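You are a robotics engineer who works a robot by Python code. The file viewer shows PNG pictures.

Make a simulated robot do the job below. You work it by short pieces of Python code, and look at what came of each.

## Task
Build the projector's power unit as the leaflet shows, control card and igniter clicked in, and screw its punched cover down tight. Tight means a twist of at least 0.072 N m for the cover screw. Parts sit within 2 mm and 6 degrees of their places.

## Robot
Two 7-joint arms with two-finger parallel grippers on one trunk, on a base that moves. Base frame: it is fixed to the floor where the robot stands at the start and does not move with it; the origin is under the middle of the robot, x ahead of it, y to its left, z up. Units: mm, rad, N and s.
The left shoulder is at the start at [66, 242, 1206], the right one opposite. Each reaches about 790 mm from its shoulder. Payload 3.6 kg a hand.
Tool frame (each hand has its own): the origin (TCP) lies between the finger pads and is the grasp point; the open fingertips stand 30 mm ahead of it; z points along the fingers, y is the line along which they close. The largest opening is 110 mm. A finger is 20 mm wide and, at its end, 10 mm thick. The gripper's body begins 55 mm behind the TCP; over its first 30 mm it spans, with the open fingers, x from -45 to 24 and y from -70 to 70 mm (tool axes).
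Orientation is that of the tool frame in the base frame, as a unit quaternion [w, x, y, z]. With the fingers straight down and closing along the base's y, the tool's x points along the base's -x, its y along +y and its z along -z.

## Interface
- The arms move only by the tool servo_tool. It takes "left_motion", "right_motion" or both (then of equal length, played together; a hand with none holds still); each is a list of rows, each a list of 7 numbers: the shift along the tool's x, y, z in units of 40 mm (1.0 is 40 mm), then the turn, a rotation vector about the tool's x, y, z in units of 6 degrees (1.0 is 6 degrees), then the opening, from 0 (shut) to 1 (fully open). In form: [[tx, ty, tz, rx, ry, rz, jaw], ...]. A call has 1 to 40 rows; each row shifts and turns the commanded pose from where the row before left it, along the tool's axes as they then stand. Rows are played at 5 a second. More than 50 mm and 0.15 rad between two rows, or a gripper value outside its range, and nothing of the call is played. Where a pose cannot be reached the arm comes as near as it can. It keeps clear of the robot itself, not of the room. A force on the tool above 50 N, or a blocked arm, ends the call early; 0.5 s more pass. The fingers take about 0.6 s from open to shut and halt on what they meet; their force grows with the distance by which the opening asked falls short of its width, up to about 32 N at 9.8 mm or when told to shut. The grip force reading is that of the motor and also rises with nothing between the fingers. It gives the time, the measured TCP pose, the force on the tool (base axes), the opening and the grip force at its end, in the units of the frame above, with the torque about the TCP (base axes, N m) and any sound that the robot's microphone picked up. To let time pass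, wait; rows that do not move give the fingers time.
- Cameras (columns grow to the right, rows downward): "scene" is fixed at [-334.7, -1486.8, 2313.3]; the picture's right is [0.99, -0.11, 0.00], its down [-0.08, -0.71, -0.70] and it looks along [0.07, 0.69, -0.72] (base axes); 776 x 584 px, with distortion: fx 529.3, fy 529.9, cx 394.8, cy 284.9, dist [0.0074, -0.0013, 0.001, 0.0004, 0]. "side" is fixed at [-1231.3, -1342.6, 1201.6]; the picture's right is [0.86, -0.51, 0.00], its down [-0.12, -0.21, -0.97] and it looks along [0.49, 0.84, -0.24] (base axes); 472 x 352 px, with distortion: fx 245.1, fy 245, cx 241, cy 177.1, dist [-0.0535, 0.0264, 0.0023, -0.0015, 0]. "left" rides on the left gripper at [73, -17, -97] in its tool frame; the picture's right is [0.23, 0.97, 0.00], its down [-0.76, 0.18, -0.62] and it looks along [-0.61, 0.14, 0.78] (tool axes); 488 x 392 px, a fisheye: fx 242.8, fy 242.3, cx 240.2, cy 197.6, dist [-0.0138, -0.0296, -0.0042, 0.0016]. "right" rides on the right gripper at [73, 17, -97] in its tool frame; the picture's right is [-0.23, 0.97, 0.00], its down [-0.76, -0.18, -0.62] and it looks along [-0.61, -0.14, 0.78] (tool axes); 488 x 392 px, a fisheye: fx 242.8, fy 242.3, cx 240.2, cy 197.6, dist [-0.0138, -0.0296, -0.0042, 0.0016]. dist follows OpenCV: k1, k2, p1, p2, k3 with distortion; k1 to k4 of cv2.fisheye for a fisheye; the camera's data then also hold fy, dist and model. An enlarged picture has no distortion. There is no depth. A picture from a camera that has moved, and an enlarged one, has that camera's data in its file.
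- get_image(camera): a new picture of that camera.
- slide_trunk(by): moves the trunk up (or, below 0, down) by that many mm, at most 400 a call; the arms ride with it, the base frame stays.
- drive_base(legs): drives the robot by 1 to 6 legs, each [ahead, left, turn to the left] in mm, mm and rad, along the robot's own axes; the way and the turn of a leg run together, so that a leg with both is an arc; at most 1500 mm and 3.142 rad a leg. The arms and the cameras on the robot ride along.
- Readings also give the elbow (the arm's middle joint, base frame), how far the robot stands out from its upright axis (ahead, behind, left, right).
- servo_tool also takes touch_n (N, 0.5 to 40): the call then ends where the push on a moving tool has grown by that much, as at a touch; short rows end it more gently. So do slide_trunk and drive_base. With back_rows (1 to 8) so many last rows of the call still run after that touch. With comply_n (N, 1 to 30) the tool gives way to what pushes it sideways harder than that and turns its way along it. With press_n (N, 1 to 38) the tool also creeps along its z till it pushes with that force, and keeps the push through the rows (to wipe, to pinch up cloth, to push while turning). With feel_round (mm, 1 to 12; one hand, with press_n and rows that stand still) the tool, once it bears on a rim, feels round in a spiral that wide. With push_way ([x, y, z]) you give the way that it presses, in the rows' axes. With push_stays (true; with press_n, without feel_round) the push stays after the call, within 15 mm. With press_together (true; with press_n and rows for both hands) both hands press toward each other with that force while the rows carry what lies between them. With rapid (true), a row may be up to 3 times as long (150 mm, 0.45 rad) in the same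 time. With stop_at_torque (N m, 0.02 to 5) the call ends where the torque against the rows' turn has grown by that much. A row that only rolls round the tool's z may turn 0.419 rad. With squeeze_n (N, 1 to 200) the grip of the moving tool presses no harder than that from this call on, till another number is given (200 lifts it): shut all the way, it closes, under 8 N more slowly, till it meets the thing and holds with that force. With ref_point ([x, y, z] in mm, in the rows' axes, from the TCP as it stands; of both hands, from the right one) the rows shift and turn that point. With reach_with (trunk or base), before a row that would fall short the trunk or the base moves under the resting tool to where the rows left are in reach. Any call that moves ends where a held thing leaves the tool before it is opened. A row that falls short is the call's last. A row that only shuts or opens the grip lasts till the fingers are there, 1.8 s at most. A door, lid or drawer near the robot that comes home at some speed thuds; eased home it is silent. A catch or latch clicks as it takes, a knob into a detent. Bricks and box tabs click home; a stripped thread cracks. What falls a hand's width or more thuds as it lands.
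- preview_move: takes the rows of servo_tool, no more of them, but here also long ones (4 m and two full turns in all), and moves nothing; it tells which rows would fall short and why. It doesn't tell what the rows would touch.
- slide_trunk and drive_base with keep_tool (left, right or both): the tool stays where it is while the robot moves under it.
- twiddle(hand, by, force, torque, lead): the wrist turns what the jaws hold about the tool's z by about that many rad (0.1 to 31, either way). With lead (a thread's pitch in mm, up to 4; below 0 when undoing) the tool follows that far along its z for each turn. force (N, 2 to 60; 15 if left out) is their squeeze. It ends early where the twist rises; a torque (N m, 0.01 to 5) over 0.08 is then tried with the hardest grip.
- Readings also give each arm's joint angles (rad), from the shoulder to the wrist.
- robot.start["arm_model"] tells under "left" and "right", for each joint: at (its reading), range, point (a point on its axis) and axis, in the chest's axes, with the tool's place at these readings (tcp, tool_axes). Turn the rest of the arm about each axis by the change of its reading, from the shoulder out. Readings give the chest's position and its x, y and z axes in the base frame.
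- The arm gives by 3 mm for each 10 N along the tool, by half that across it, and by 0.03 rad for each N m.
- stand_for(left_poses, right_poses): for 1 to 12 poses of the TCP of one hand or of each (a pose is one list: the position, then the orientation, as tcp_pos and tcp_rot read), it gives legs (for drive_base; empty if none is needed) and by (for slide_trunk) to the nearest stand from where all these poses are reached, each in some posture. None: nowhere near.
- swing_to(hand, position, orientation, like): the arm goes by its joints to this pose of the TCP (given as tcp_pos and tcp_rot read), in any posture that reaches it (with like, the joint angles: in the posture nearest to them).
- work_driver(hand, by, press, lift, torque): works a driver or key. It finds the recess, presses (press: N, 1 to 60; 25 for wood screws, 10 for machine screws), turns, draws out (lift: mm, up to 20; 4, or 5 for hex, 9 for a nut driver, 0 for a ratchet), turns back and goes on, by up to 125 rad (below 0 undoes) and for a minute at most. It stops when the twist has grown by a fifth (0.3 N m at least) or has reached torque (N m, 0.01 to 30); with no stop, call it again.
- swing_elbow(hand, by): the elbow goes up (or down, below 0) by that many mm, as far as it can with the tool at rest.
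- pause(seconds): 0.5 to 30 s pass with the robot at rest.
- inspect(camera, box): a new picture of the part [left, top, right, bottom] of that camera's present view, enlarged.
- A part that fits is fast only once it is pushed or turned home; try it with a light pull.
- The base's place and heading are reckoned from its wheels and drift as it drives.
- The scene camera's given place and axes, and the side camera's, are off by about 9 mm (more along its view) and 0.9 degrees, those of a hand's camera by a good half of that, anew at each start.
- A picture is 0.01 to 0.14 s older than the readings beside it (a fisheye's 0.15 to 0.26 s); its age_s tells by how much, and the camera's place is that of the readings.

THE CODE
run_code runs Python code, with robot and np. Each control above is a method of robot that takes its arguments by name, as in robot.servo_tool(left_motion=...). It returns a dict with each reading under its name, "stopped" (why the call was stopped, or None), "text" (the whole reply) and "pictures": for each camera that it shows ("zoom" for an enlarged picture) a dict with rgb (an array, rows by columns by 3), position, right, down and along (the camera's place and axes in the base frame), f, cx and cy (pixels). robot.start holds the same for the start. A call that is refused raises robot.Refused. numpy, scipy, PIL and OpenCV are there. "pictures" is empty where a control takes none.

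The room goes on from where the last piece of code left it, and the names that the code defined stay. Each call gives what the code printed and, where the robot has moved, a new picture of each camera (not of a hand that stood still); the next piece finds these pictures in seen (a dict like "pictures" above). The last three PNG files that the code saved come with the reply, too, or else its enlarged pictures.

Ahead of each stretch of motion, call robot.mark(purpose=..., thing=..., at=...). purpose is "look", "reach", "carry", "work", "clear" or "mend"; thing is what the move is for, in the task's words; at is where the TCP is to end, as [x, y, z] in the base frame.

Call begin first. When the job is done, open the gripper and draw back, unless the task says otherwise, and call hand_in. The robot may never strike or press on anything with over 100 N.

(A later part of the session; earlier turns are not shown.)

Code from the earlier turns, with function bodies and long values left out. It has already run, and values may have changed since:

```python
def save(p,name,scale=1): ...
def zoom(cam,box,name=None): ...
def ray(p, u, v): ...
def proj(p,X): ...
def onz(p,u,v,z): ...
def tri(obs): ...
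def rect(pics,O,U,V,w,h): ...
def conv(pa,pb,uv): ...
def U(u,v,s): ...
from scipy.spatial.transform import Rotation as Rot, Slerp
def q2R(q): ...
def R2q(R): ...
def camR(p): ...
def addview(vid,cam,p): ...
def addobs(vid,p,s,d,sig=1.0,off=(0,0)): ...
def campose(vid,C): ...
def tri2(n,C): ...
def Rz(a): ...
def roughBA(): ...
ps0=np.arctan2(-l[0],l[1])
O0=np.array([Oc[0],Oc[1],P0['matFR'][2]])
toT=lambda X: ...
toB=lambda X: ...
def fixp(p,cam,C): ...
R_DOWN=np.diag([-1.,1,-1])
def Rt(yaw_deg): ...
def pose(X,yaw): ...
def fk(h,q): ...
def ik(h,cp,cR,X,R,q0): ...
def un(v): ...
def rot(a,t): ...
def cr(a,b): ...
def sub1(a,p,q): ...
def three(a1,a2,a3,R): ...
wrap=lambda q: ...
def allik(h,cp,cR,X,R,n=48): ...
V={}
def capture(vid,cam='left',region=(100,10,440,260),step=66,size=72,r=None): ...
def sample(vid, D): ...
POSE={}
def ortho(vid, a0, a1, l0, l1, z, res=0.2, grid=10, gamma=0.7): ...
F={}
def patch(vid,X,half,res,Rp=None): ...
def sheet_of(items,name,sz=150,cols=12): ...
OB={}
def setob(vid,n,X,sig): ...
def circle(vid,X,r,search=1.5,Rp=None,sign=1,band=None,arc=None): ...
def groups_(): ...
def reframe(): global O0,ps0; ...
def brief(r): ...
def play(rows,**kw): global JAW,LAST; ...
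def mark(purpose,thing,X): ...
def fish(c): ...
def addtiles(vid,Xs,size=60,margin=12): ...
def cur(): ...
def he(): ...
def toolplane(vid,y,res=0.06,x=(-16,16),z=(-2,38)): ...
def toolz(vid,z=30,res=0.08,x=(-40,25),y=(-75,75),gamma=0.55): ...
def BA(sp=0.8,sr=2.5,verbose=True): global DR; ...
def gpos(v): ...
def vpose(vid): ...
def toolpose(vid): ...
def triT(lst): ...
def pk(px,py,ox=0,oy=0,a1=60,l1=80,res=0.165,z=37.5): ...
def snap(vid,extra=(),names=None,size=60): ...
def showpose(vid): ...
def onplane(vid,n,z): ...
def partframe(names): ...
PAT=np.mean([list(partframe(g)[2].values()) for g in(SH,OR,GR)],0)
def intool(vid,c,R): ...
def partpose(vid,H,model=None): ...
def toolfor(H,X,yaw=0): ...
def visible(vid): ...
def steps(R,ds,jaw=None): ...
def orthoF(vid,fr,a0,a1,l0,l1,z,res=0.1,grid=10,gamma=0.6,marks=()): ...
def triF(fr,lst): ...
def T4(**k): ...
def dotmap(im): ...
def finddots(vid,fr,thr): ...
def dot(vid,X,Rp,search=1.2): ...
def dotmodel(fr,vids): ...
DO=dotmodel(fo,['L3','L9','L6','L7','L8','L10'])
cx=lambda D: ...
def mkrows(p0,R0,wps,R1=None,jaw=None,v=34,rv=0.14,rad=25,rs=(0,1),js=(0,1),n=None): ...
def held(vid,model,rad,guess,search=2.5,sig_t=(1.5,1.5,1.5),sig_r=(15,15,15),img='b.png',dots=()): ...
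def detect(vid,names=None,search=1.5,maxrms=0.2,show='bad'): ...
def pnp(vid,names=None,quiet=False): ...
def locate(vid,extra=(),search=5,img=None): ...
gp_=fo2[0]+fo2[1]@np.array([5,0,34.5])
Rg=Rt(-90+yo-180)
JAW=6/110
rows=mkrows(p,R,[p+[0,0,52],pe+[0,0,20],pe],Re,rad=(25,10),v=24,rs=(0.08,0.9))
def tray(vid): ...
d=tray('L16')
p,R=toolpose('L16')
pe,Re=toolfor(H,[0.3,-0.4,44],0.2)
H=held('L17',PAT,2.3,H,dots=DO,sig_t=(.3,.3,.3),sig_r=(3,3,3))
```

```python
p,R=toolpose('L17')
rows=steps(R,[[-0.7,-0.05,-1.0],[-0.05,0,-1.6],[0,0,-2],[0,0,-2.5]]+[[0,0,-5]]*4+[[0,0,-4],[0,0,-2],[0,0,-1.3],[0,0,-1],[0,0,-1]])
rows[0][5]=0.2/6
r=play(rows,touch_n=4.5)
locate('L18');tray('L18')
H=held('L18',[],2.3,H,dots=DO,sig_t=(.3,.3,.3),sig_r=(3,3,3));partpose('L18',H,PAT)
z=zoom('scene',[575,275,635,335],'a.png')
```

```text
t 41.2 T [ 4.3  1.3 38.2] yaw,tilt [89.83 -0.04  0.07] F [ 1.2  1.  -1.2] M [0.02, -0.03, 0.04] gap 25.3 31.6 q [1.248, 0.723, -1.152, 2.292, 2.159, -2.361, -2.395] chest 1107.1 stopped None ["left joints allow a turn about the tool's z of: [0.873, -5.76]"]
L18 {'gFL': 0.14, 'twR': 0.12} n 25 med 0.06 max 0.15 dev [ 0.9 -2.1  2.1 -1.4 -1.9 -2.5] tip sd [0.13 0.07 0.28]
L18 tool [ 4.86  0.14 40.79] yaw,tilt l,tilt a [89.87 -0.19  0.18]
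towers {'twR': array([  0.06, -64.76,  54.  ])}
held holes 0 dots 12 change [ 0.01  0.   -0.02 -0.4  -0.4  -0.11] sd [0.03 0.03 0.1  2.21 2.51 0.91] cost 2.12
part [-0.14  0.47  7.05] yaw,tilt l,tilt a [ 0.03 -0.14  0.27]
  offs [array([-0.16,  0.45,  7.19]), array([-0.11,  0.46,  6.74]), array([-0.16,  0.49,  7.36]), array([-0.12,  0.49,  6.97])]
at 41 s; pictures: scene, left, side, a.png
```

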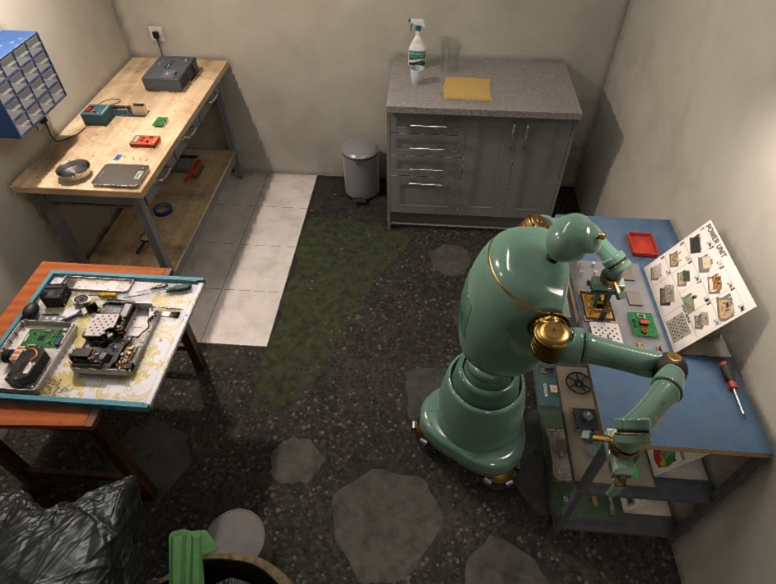

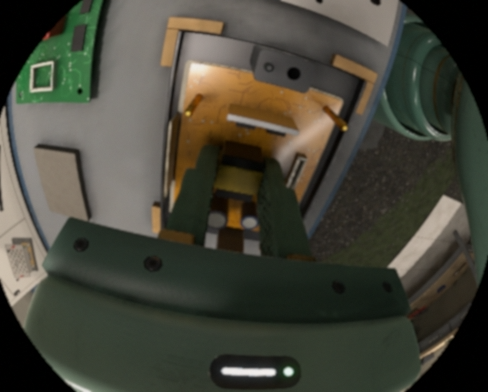

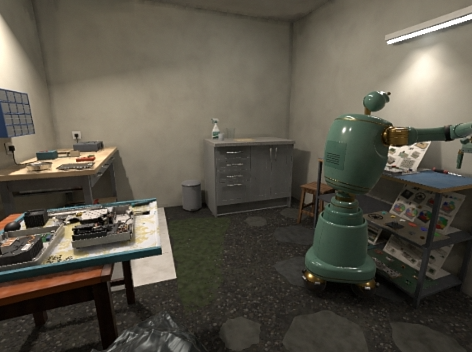

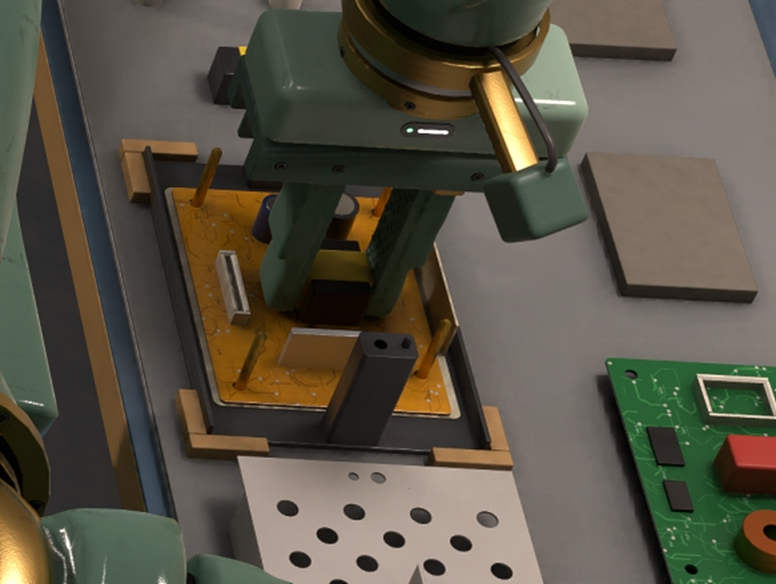

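```python
r=play(steps(R,[[0,0,-1.2],[0,0,-0.7],[0,0,-0.5]]),touch_n=3)
fT=(O0,Rz(ps0))
save(np.vstack([np.hstack([orthoF(v,fT,160,200,-222,-166,18,0.06,5) for v in vv]) for vv in(('L1','L2'),('L0','S0'))]),'a.png')
```

```text
t 42.2 T [ 4.6  1.2 38.3] yaw,tilt [89.82 -0.02  0.07] F [-0.3  0.4 -1.3] M [0.03, -0.02, 0.02] gap 25.3 32.1 q [1.25, 0.723, -1.152, 2.288, 2.159, -2.361, -2.396] chest 1107.1 stopped stopped in row 3 (left hand): the force on the tool changed by as much as was asked; the commanded pose now lies on the row's line, as far along as the tool got ["left joints allow a turn about the tool's z of: [0.873, -5.76]", "stopped in row 3 (left hand): the force on the tool changed by as much as was asked; the commanded pose now lies on the row's line, as far along as the tool got"]
at 42 s; pictures: scene, side, a.png
```

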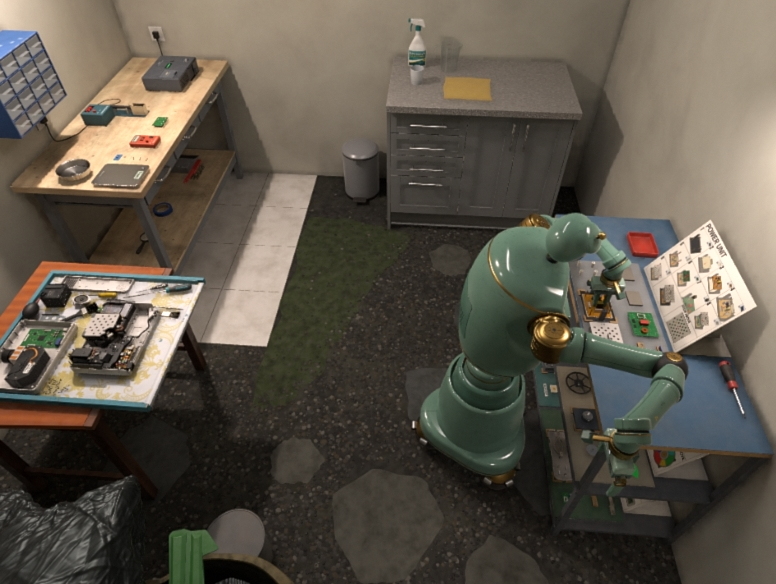

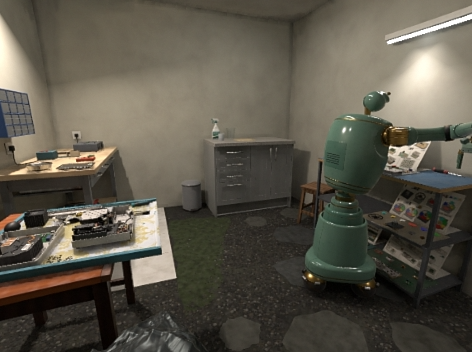

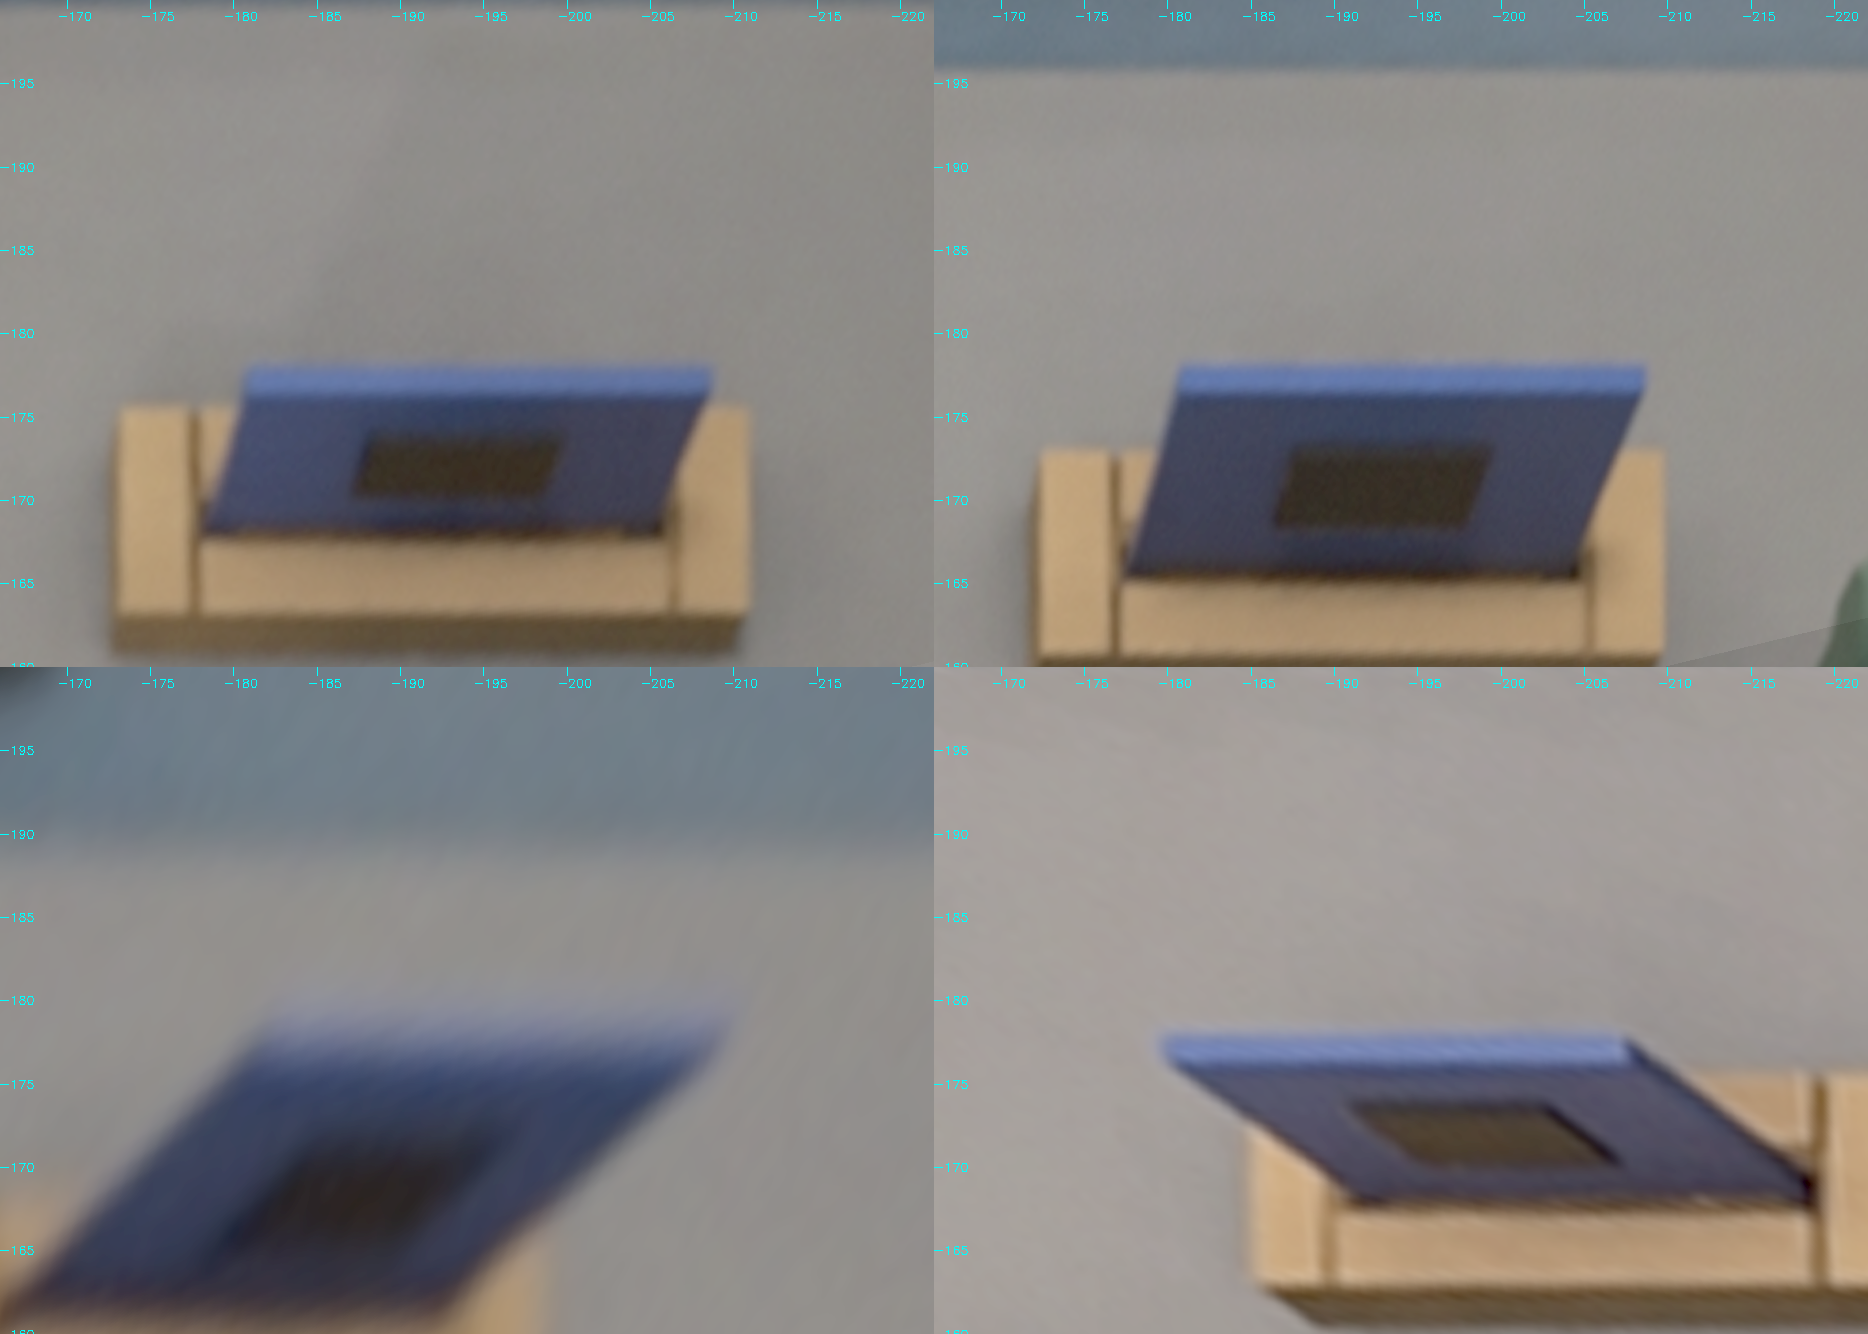

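```python
def brief(r):
    p,R=cur();e=Rot.from_matrix(Rz(ps0).T@R@R_DOWN).as_euler('zyx',degrees=True)
    extra=[l for l in r['text'].split('\n') if not l.startswith(('time','left_','right_','trunk','robot x','stands','chest','left joints allow','stopped'))]
    print('t',r['time'],'T',toT(p).round(1),'yaw,tilt',e.round(2),'F',(Rz(ps0).T@np.array(r['left_force'])).round(1),'M',r['left_wrist_torque'],'gap',r['left_finger_gap'],r['left_gripper_force'],'q',r['left_joint angles'],'chest',r['chest position'][2],'stopped',r['stopped'],extra)
p,R=toolpose('L18');p=p-[0,0,0.5]
gp_=toB([176.7,-194.5,39.8])
J=JAW;JAW=36/110
rows=mkrows(p,R,[p+[0,0,62],gp_+[0,0,58],gp_+[0,0,19]],Rt(90),jaw=16/110,rad=(22,18),v=32,js=(0.3,0.7),rs=(0.15,0.8));JAW=J
pv=robot.preview_move(left_motion=rows)['text'];print(pv)
if pv.startswith('every'):
    mark('clear','orange board',p+[0,0,60])
    r=play([[0,0,0,0,0,0,36/110]])
    mark('reach','control card',gp_)
    r=play(rows)
    locate('L19',[toB([176.7,-194.5,15]),toB([176.7,-210,10]),toB([176.7,-180,10]),toB([112,-210,10]),toB([112,-178,10])])
    save(np.hstack([orthoF('L19',fT,160,195,-222,-166,18.8,0.06,5),orthoF('L19',fT,95,130,-222,-166,12,0.06,5)]),'a.png')
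```

```text
every row is in reach
t 42.8 T [ 4.2  1.1 37.8] yaw,tilt [89.82  0.01  0.07] F [-0.2  0.3  0. ] M [-0.01, -0.05, -0.03] gap 36.1 0.1 q [1.248, 0.723, -1.152, 2.29, 2.157, -2.36, -2.396] chest 1107.1 stopped None []
t 45.7 T [ 176.4 -192.9   59. ] yaw,tilt [89.85  0.21 -0.14] F [-0.3 -0.4 -1.2] M [0.02, -0.02, 0.0] gap 15.9 0.0 q [1.436, -0.086, -1.058, 1.133, 1.881, -2.372, -2.793] chest 1107.6 stopped None []
L19 {} n 19 med 0.02 max 0.08 dev [ 10.2 -15.    8.5  -3.3   3.3   2. ] tip sd [0.15 0.15 0.25]
L19 tool [ 189.22 -205.76   67.89] yaw,tilt l,tilt a [89.88  0.47 -0.  ]
at 46 s; pictures: scene, left, side, a.png
```

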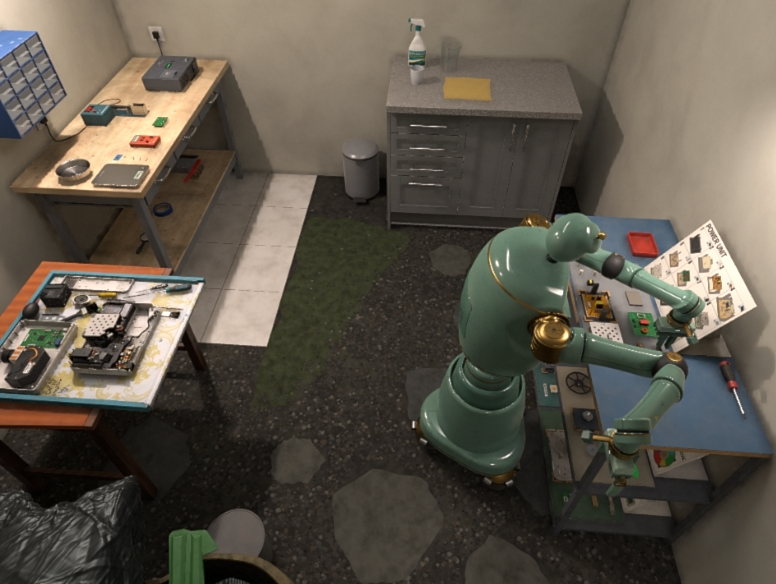

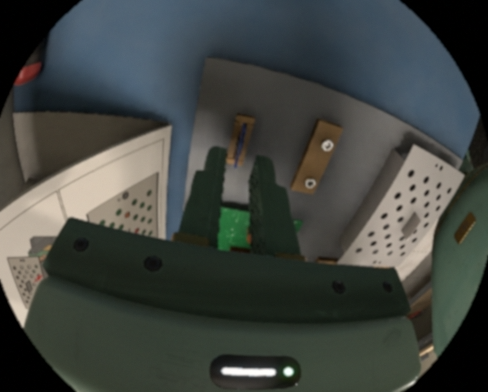

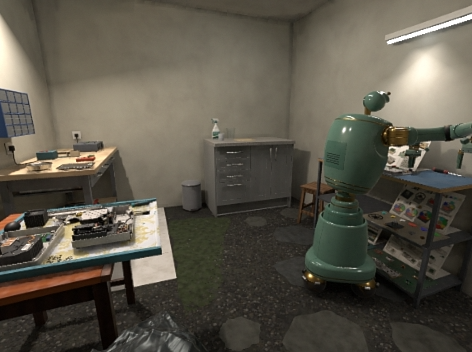

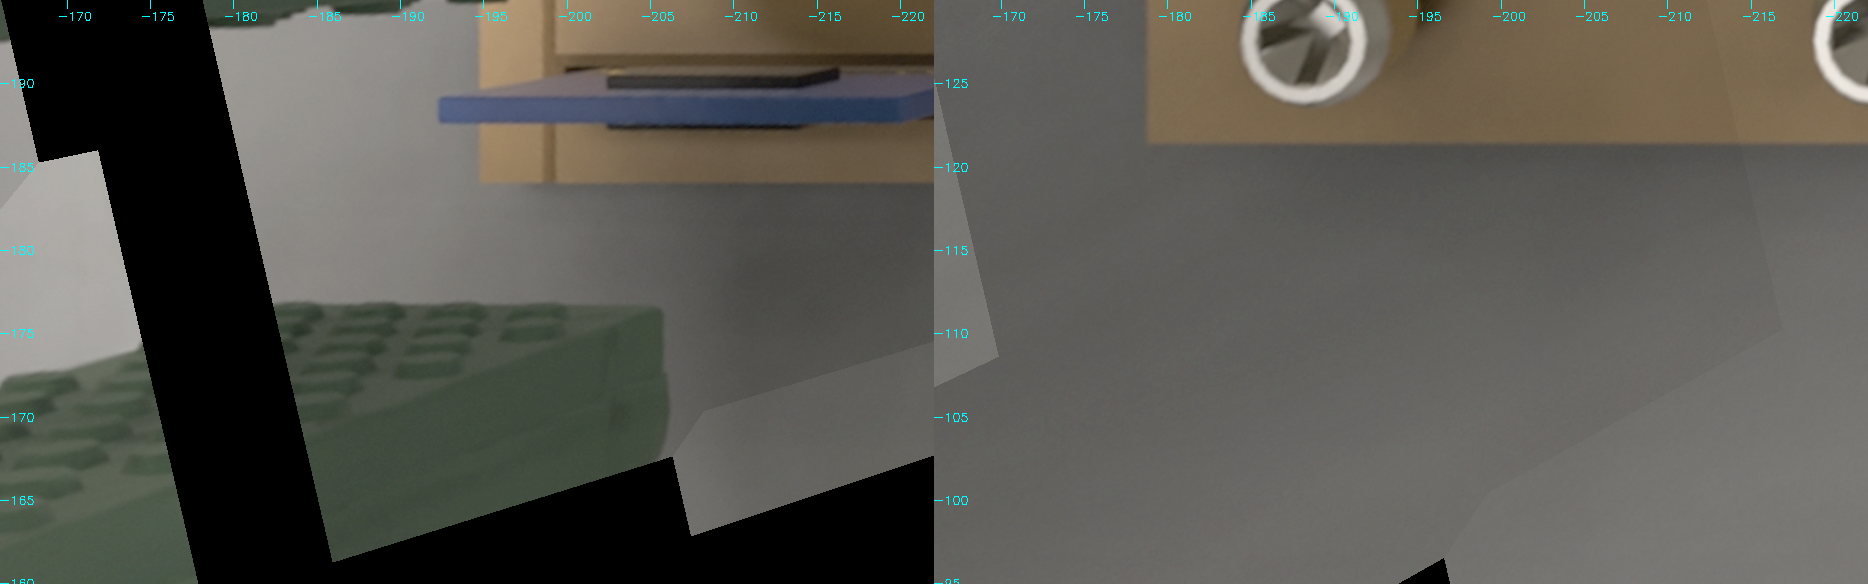

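```python
def relocate(vid,dz=2,search=5,quiet=False):
    ns=visible(vid);POSE.pop(vid,None);o,R=vpose(vid);POSE[vid]=(o+[0,-0.5,dz],R)
    detect(vid,ns,search=search);pnp(vid,quiet=True);detect(vid,ns,search=1.5);pnp(vid,quiet=True);it=detect(vid,ns,search=0.8,show='all');pnp(vid,quiet=quiet)
    return it,np.linalg.norm((vpose(vid)[0]-o)[:2]),sum(k[0]==vid for k in OB)
def locate(vid,extra=(),search=5,img=None,dz=3):
    snap(vid,extra,names=['twL']);ns=visible(vid);addtiles(vid,[F[n][0] for n in ns])
    it,d,n=relocate(vid,dz,search)
    if d>6 or n<3: print('retry');it,d,n=relocate(vid,dz+5,search)
    if d>6 or n<3: print('LOCATE DOUBTFUL')
    if img: sheet_of(it,img,150,10)
    return showpose(vid)
relocate('L19',8);showpose('L19')
save(np.hstack([orthoF('L19',fT,160,195,-222,-166,18.8,0.06,5),orthoF('L19',fT,95,130,-222,-166,12,0.06,5)]),'a.png')
capture('S3',cam='scene',region=(575,275,635,335),step=60,size=60);POSE['S3']=POSE['S0'];save(V['S3']['tiles'][0],'b.png',1.5)
```

```text
L19 {'chR': 0.02, 'cpR': 0.04} n 34 med 0.03 max 0.09 dev [ 0.7 -1.2  8.7 -3.   2.7  1.9] tip sd [0.07 0.09 0.09]
L19 tool [ 177.34 -193.91   68.1 ] yaw,tilt l,tilt a [89.86  0.43 -0.01]
at 46 s; pictures: a.png, b.png
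```

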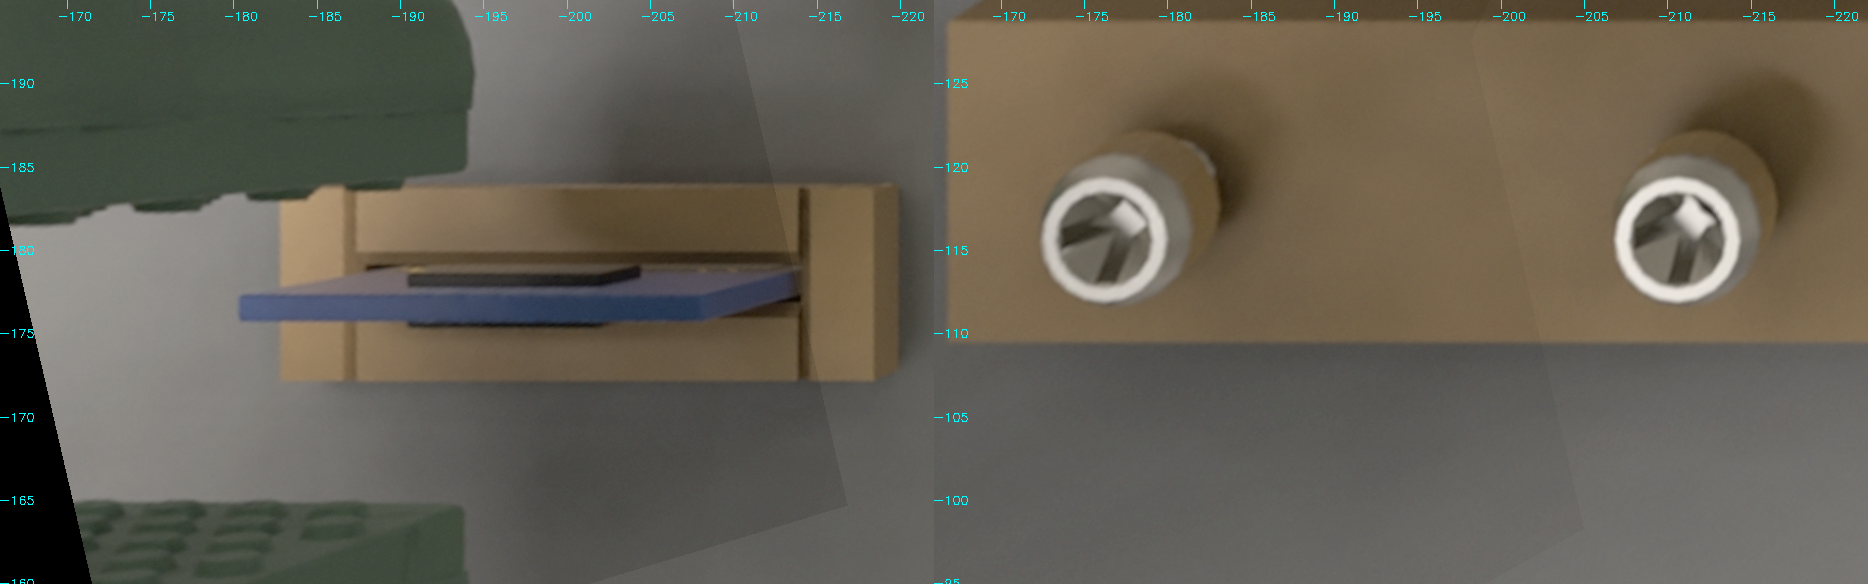

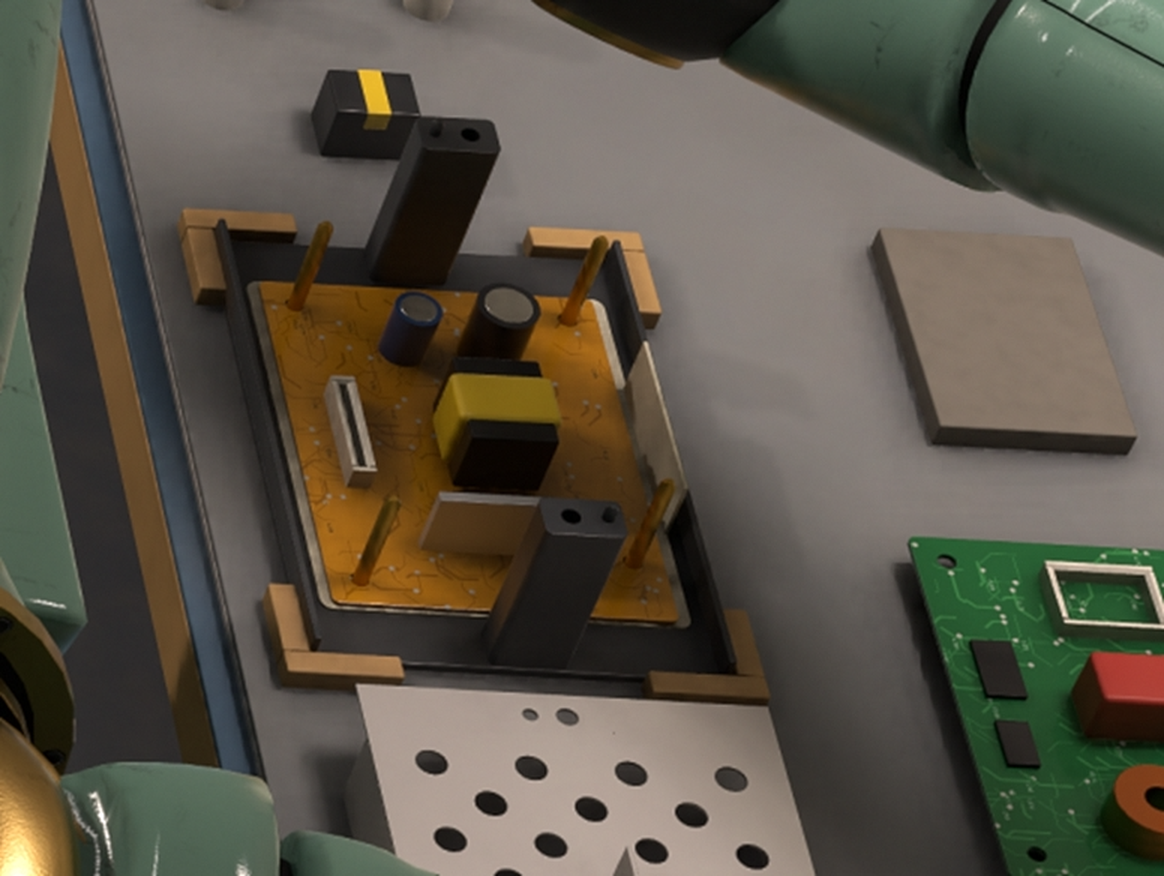

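```python
p,R=toolpose('L19');gp_=toB([176.6,-194.3,39.8])
r=play(mkrows(p,R,[gp_+[0,0,3.8]],Rt(90),v=10))
locate('L20',[toB([176.7,-194.5,15]),toB([176.7,-210,10]),toB([176.7,-180,10]),toB([112,-210,10]),toB([112,-178,10])],dz=5)
save(np.hstack([orthoF('L20',fT,160,195,-222,-166,18.8,0.06,5),orthoF('L20',fT,95,130,-222,-166,12,0.06,5)]),'a.png')
```

```text
t 46.9 T [ 175.6 -194.    32.9] yaw,tilt [89.88 -0.28 -0.13] F [-0.3  0.1 -0.7] M [-0.05, -0.02, 0.02] gap 15.9 0.0 q [1.381, -0.087, -1.058, 1.131, 1.78, -2.311, -2.848] chest 1107.6 stopped None []
L20 {'chR': 0.03, 'cpR': 0.01} n 23 med 0.03 max 0.05 dev [-0.3 -0.9  3.1 -0.2 -0.8 -0.7] tip sd [0.09 0.12 0.13]
L20 tool [ 175.65 -194.43   36.76] yaw,tilt l,tilt a [89.88 -0.33 -0.1 ]
at 47 s; pictures: scene, left, side, a.png
```

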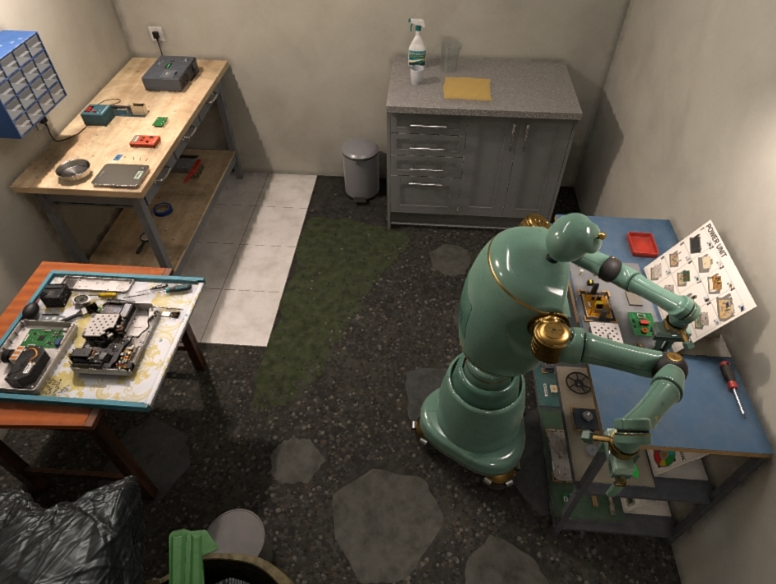

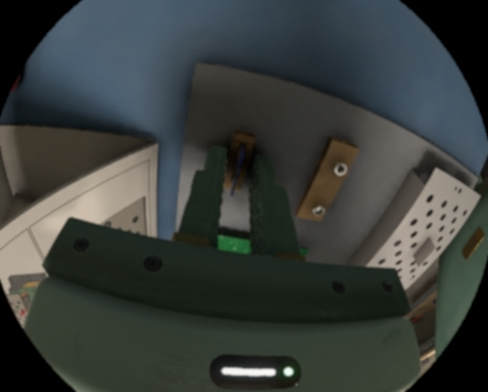

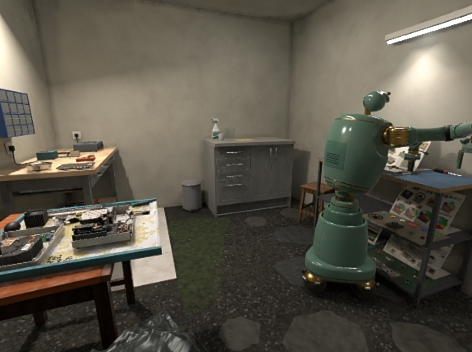

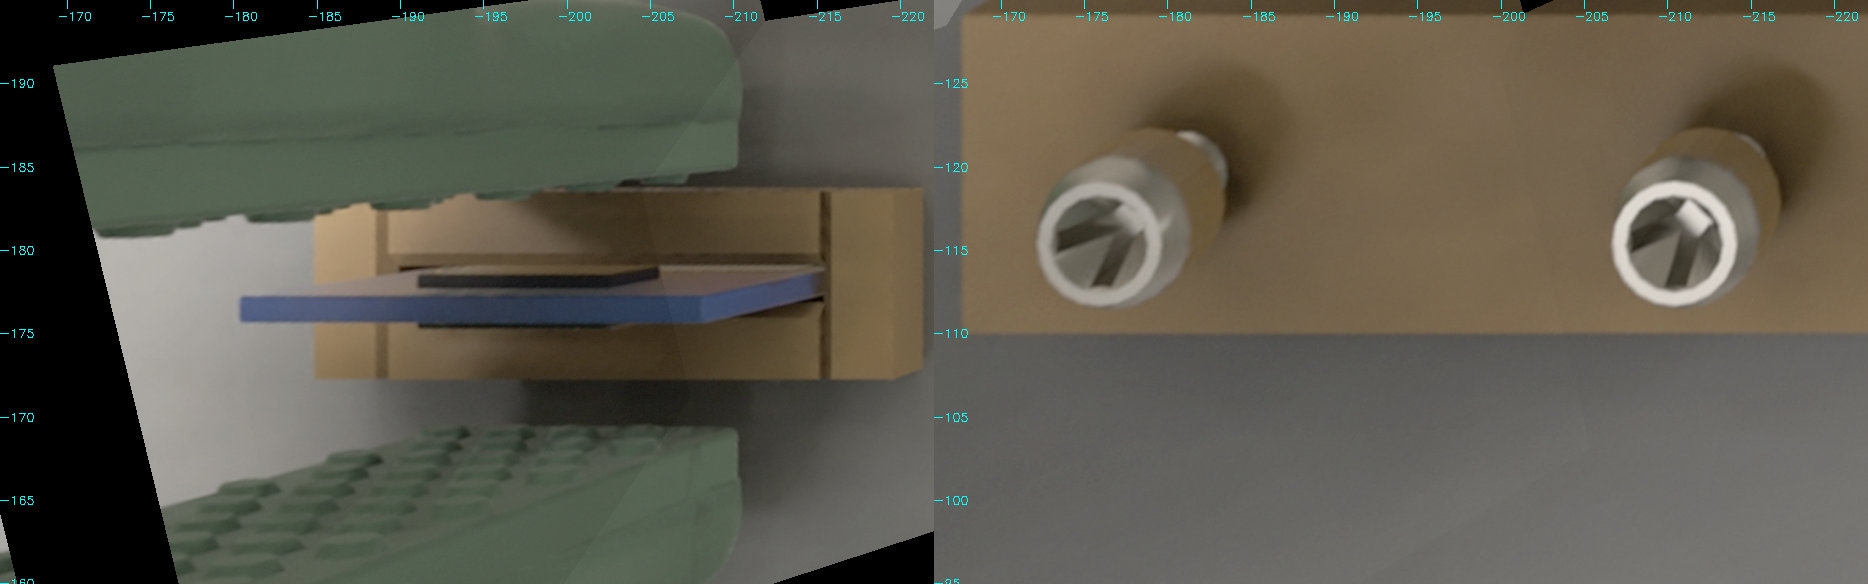

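```python
def still(rows,n=2): return rows+[[0,0,0,0,0,0,rows[-1][6]]]*n
p,R=toolpose('L20')
r=play(still(mkrows(p,R,[p+Rz(ps0)@[0.9,0.1,4.3]],Rt(90),n=2)))
locate('L21',[toB([176.7,-194.5,15]),toB([176.7,-210,10]),toB([176.7,-180,10]),toB([112,-210,10]),toB([112,-178,10])],dz=2)
save(np.hstack([orthoF('L21',fT,160,195,-222,-166,18.8,0.06,5),orthoF('L21',fT,95,130,-222,-166,12,0.06,5)]),'a.png')
```

```text
t 47.8 T [ 175.3 -193.9   38.2] yaw,tilt [90.36 -0.34 -0.1 ] F [ 0.3  0.8 -0.3] M [0.0, 0.03, 0.04] gap 15.9 0.0 q [1.391, -0.087, -1.058, 1.129, 1.796, -2.321, -2.833] chest 1107.6 stopped None []
L21 {'chR': 0.04, 'cpR': 0.01} n 23 med 0.02 max 0.05 dev [-0.1 -1.1  0.6 -1.1 -0.5  0. ] tip sd [0.09 0.12 0.13]
L21 tool [ 175.17 -194.67   38.79] yaw,tilt l,tilt a [90.34 -0.35 -0.04]
at 48 s; pictures: scene, left, side, a.png
```

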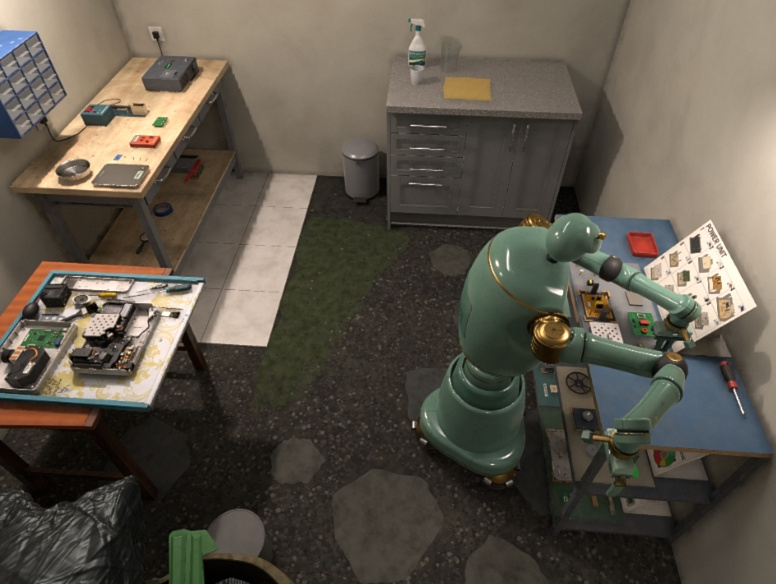

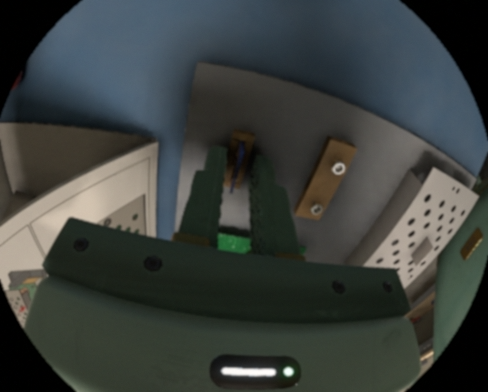

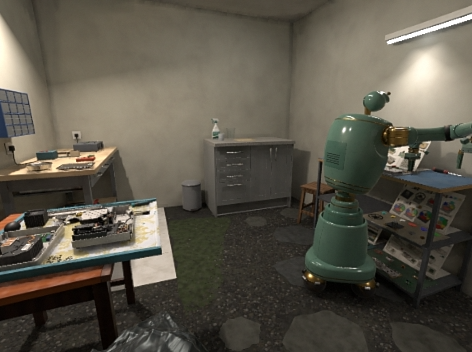

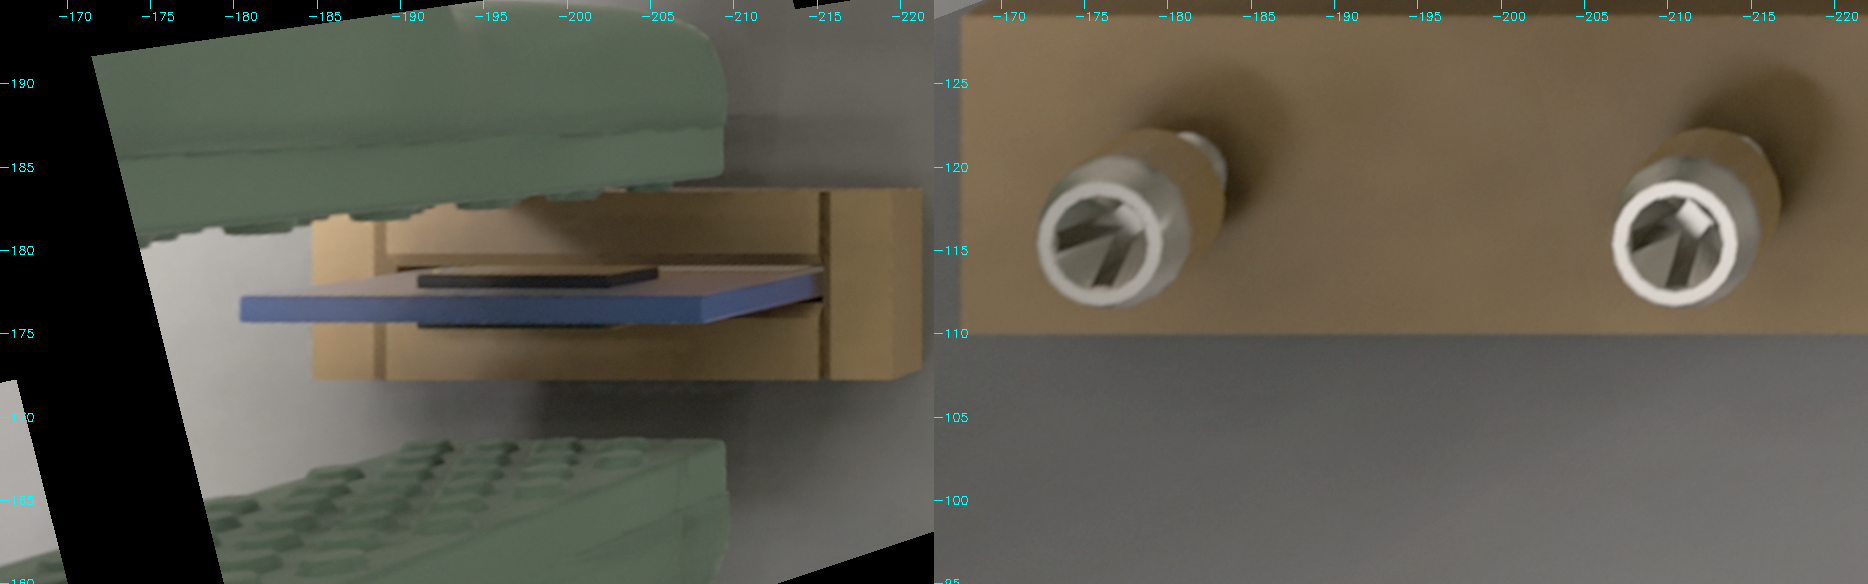

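```python
p,R=toolpose('L21')
rows=steps(R,[[1.3,0.3,0.4]]);rows[0][5]=0.2/6
r=play(still(rows+[[0,0,0,0,0,0,0]],1))
locate('L22',[toB([176.7,-194.5,15]),toB([176.7,-210,10]),toB([176.7,-180,10])],dz=1)
save(np.hstack([orthoF('L22',fT,160,195,-222,-166,18.8,0.06,5),orthoF('L22',fT,160,195,-222,-166,5,0.06,5)]),'a.png')
```

```text
t 48.7 T [ 177.4 -192.3   36.9] yaw,tilt [89.93 -0.27 -0.03] F [-0.9  0.  -0.4] M [0.03, 0.02, 0.04] gap 2.6 31.9 q [1.391, -0.089, -1.054, 1.122, 1.792, -2.32, -2.848] chest 1107.6 stopped None []
L22 {'chR': 0.03, 'cpR': 0.01, 'gFR': 0.02} n 25 med 0.03 max 0.06 dev [-0.6 -0.4  0.8  0.5 -0.1  1.2] tip sd [0.07 0.12 0.13]
L22 tool [ 177.16 -193.82   38.59] yaw,tilt l,tilt a [89.87 -0.24 -0.06]
at 49 s; pictures: scene, left, side, a.png
```

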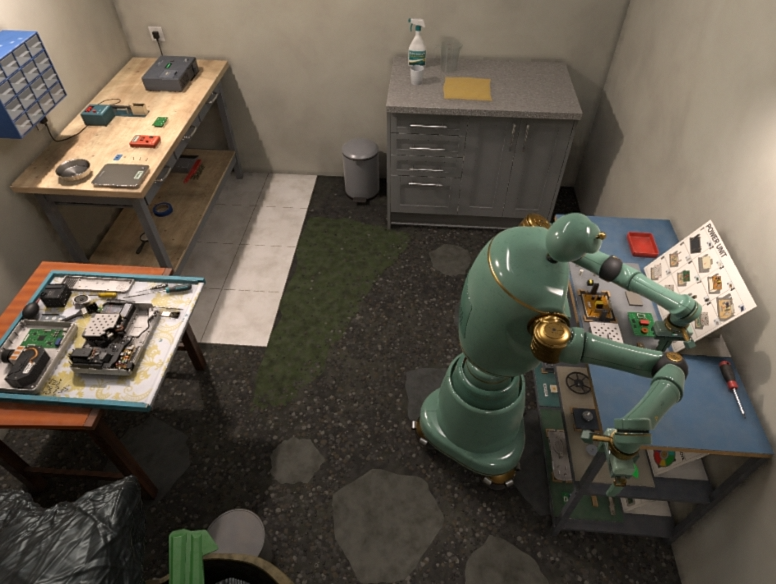

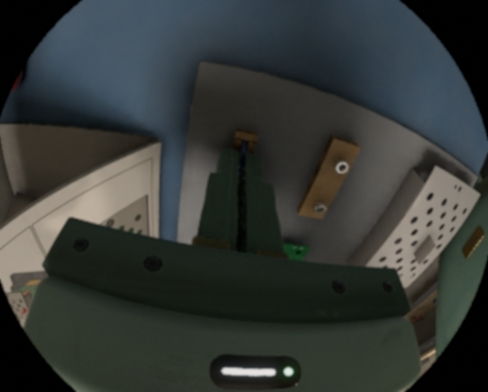

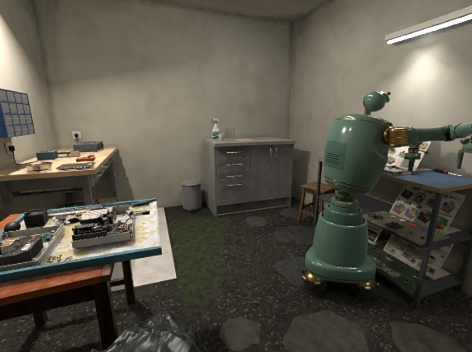

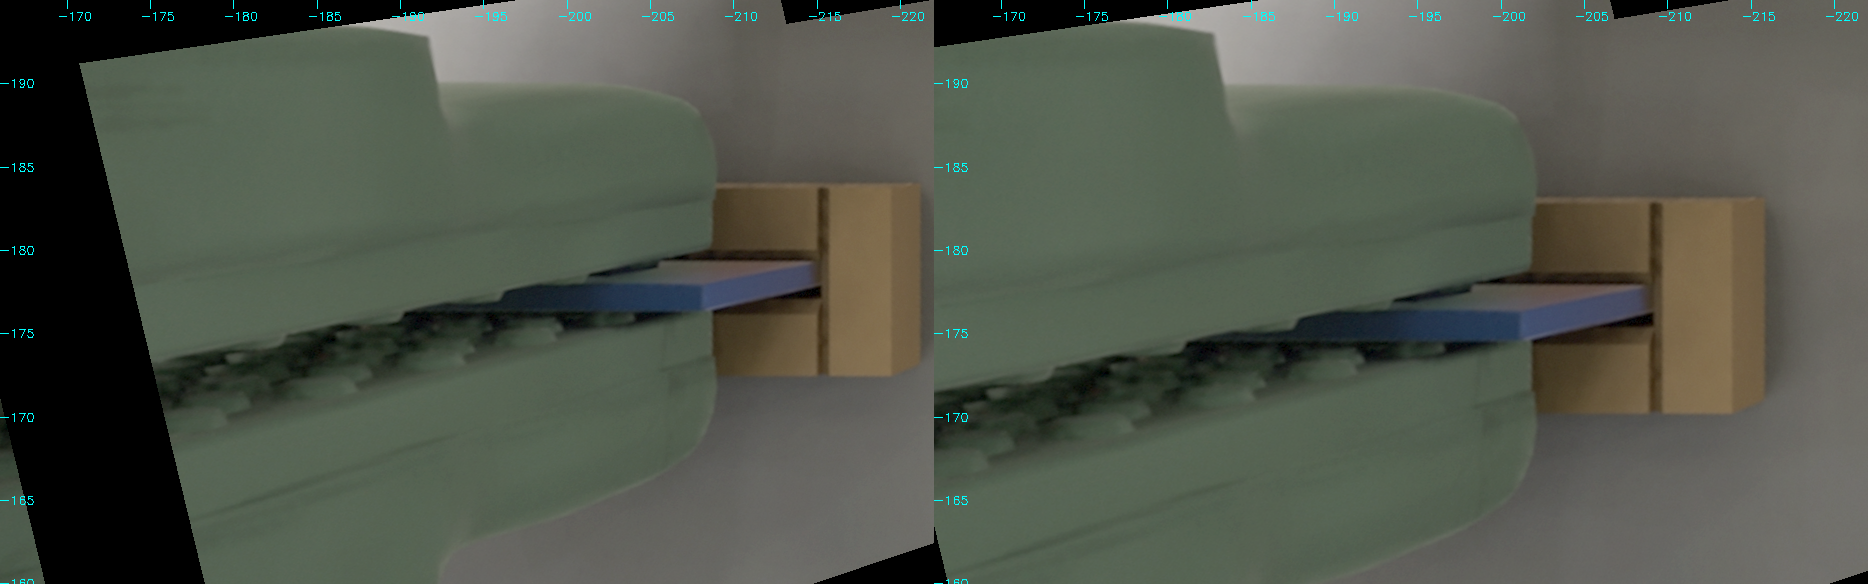

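```python
p,R=toolpose('L22');pe=toB([-30.15,0.85,58.5])
mark('carry','control card',toB([-30.15,0.85,45]))
rows=steps(R,[[0,0,2],[0,0,5]])+mkrows(p+[0,0,7],R,[p+[0,0,70],pe+[0,0,50],pe],Rt(90),rad=(22,16),v=28,rs=(0.15,0.8))
r=play(still(rows))
locate('L23',[toB([-30,-14,14]),toB([-30,0,25]),toB([-30,14,12])],dz=1);tray('L23')
def boardpose(vid,fr,D,sig_t=(.6,.6,.6),sig_r=(3,3,8)):
    return partpose(vid,held(vid,[],2.3,intool(vid,*fr),dots=D,sig_t=sig_t,sig_r=sig_r))
fo4=boardpose('L23',(toB([-0.1,0.45,5.7]),Rz(ps0)),DO)
slot=[[[-33.25,16.15,6.9],[-33.25,-16.15,6.9],[-26.85,-16.15,6.9],[-26.85,16.15,6.9],[-33.25,16.15,6.9]]]
def cardlines(vid,fr,x0=0.4,y0=0,zb=38.6):
    p,R=toolpose(vid);T=lambda X:fr[1].T@(p+R@np.array(X)-fr[0])
    print('card bottom ends in board frame',T([x0+14,y0,zb]),T([x0-14,y0,zb]))
    return [[T([x0+13.95,y0+y,z]) for y,z in((-.8,19.8),(.8,19.8),(.8,zb),(-.8,zb),(-.8,19.8))]]
save(np.hstack([orthoF('L23',fo4,-45,-15,-25,15,6.9,0.045,5),orthoF('L23',fo4,-45,-15,-25,15,6.9,0.045,5,marks=slot+cardlines('L23',fo4))]),'a.png')
z=zoom('scene',[575,280,620,325],'b.png')
```

```text
t 52.8 T [-30.2   2.2  57.5] yaw,tilt [90.28  0.15 -0.12] F [-0.3  0.7  0.8] M [0.0, -0.02, -0.02] gap 2.5 32.2 q [1.328, 0.749, -1.192, 2.419, 2.25, -2.351, -2.257] chest 1106.6 stopped None []
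L23 {'gFL': 0.15, 'twR': 0.47} n 20 med 0.06 max 0.47 dev [-0.3 -1.4  1.6 -4.1  1.5 -1.2] tip sd [0.2  0.08 0.42]
L23 tool [-29.62   0.51  59.92] yaw,tilt l,tilt a [90.39  0.22  0.11]
towers {'twR': array([ -0.29, -64.85,  54.  ])}
held holes 0 dots 22 change [ 0.28  0.43 -0.11  0.68 -2.65 -0.4 ] sd [0.03 0.02 0.08 1.89 1.31 0.51] cost 7.96
part [-0.53  0.16  5.81] yaw,tilt l,tilt a [ 0.02 -0.04  0.15]
card bottom ends in board frame [-29.134 -13.925  15.535] [-29.312  14.074  15.514]
at 53 s; pictures: scene, left, side, a.png, b.png
```

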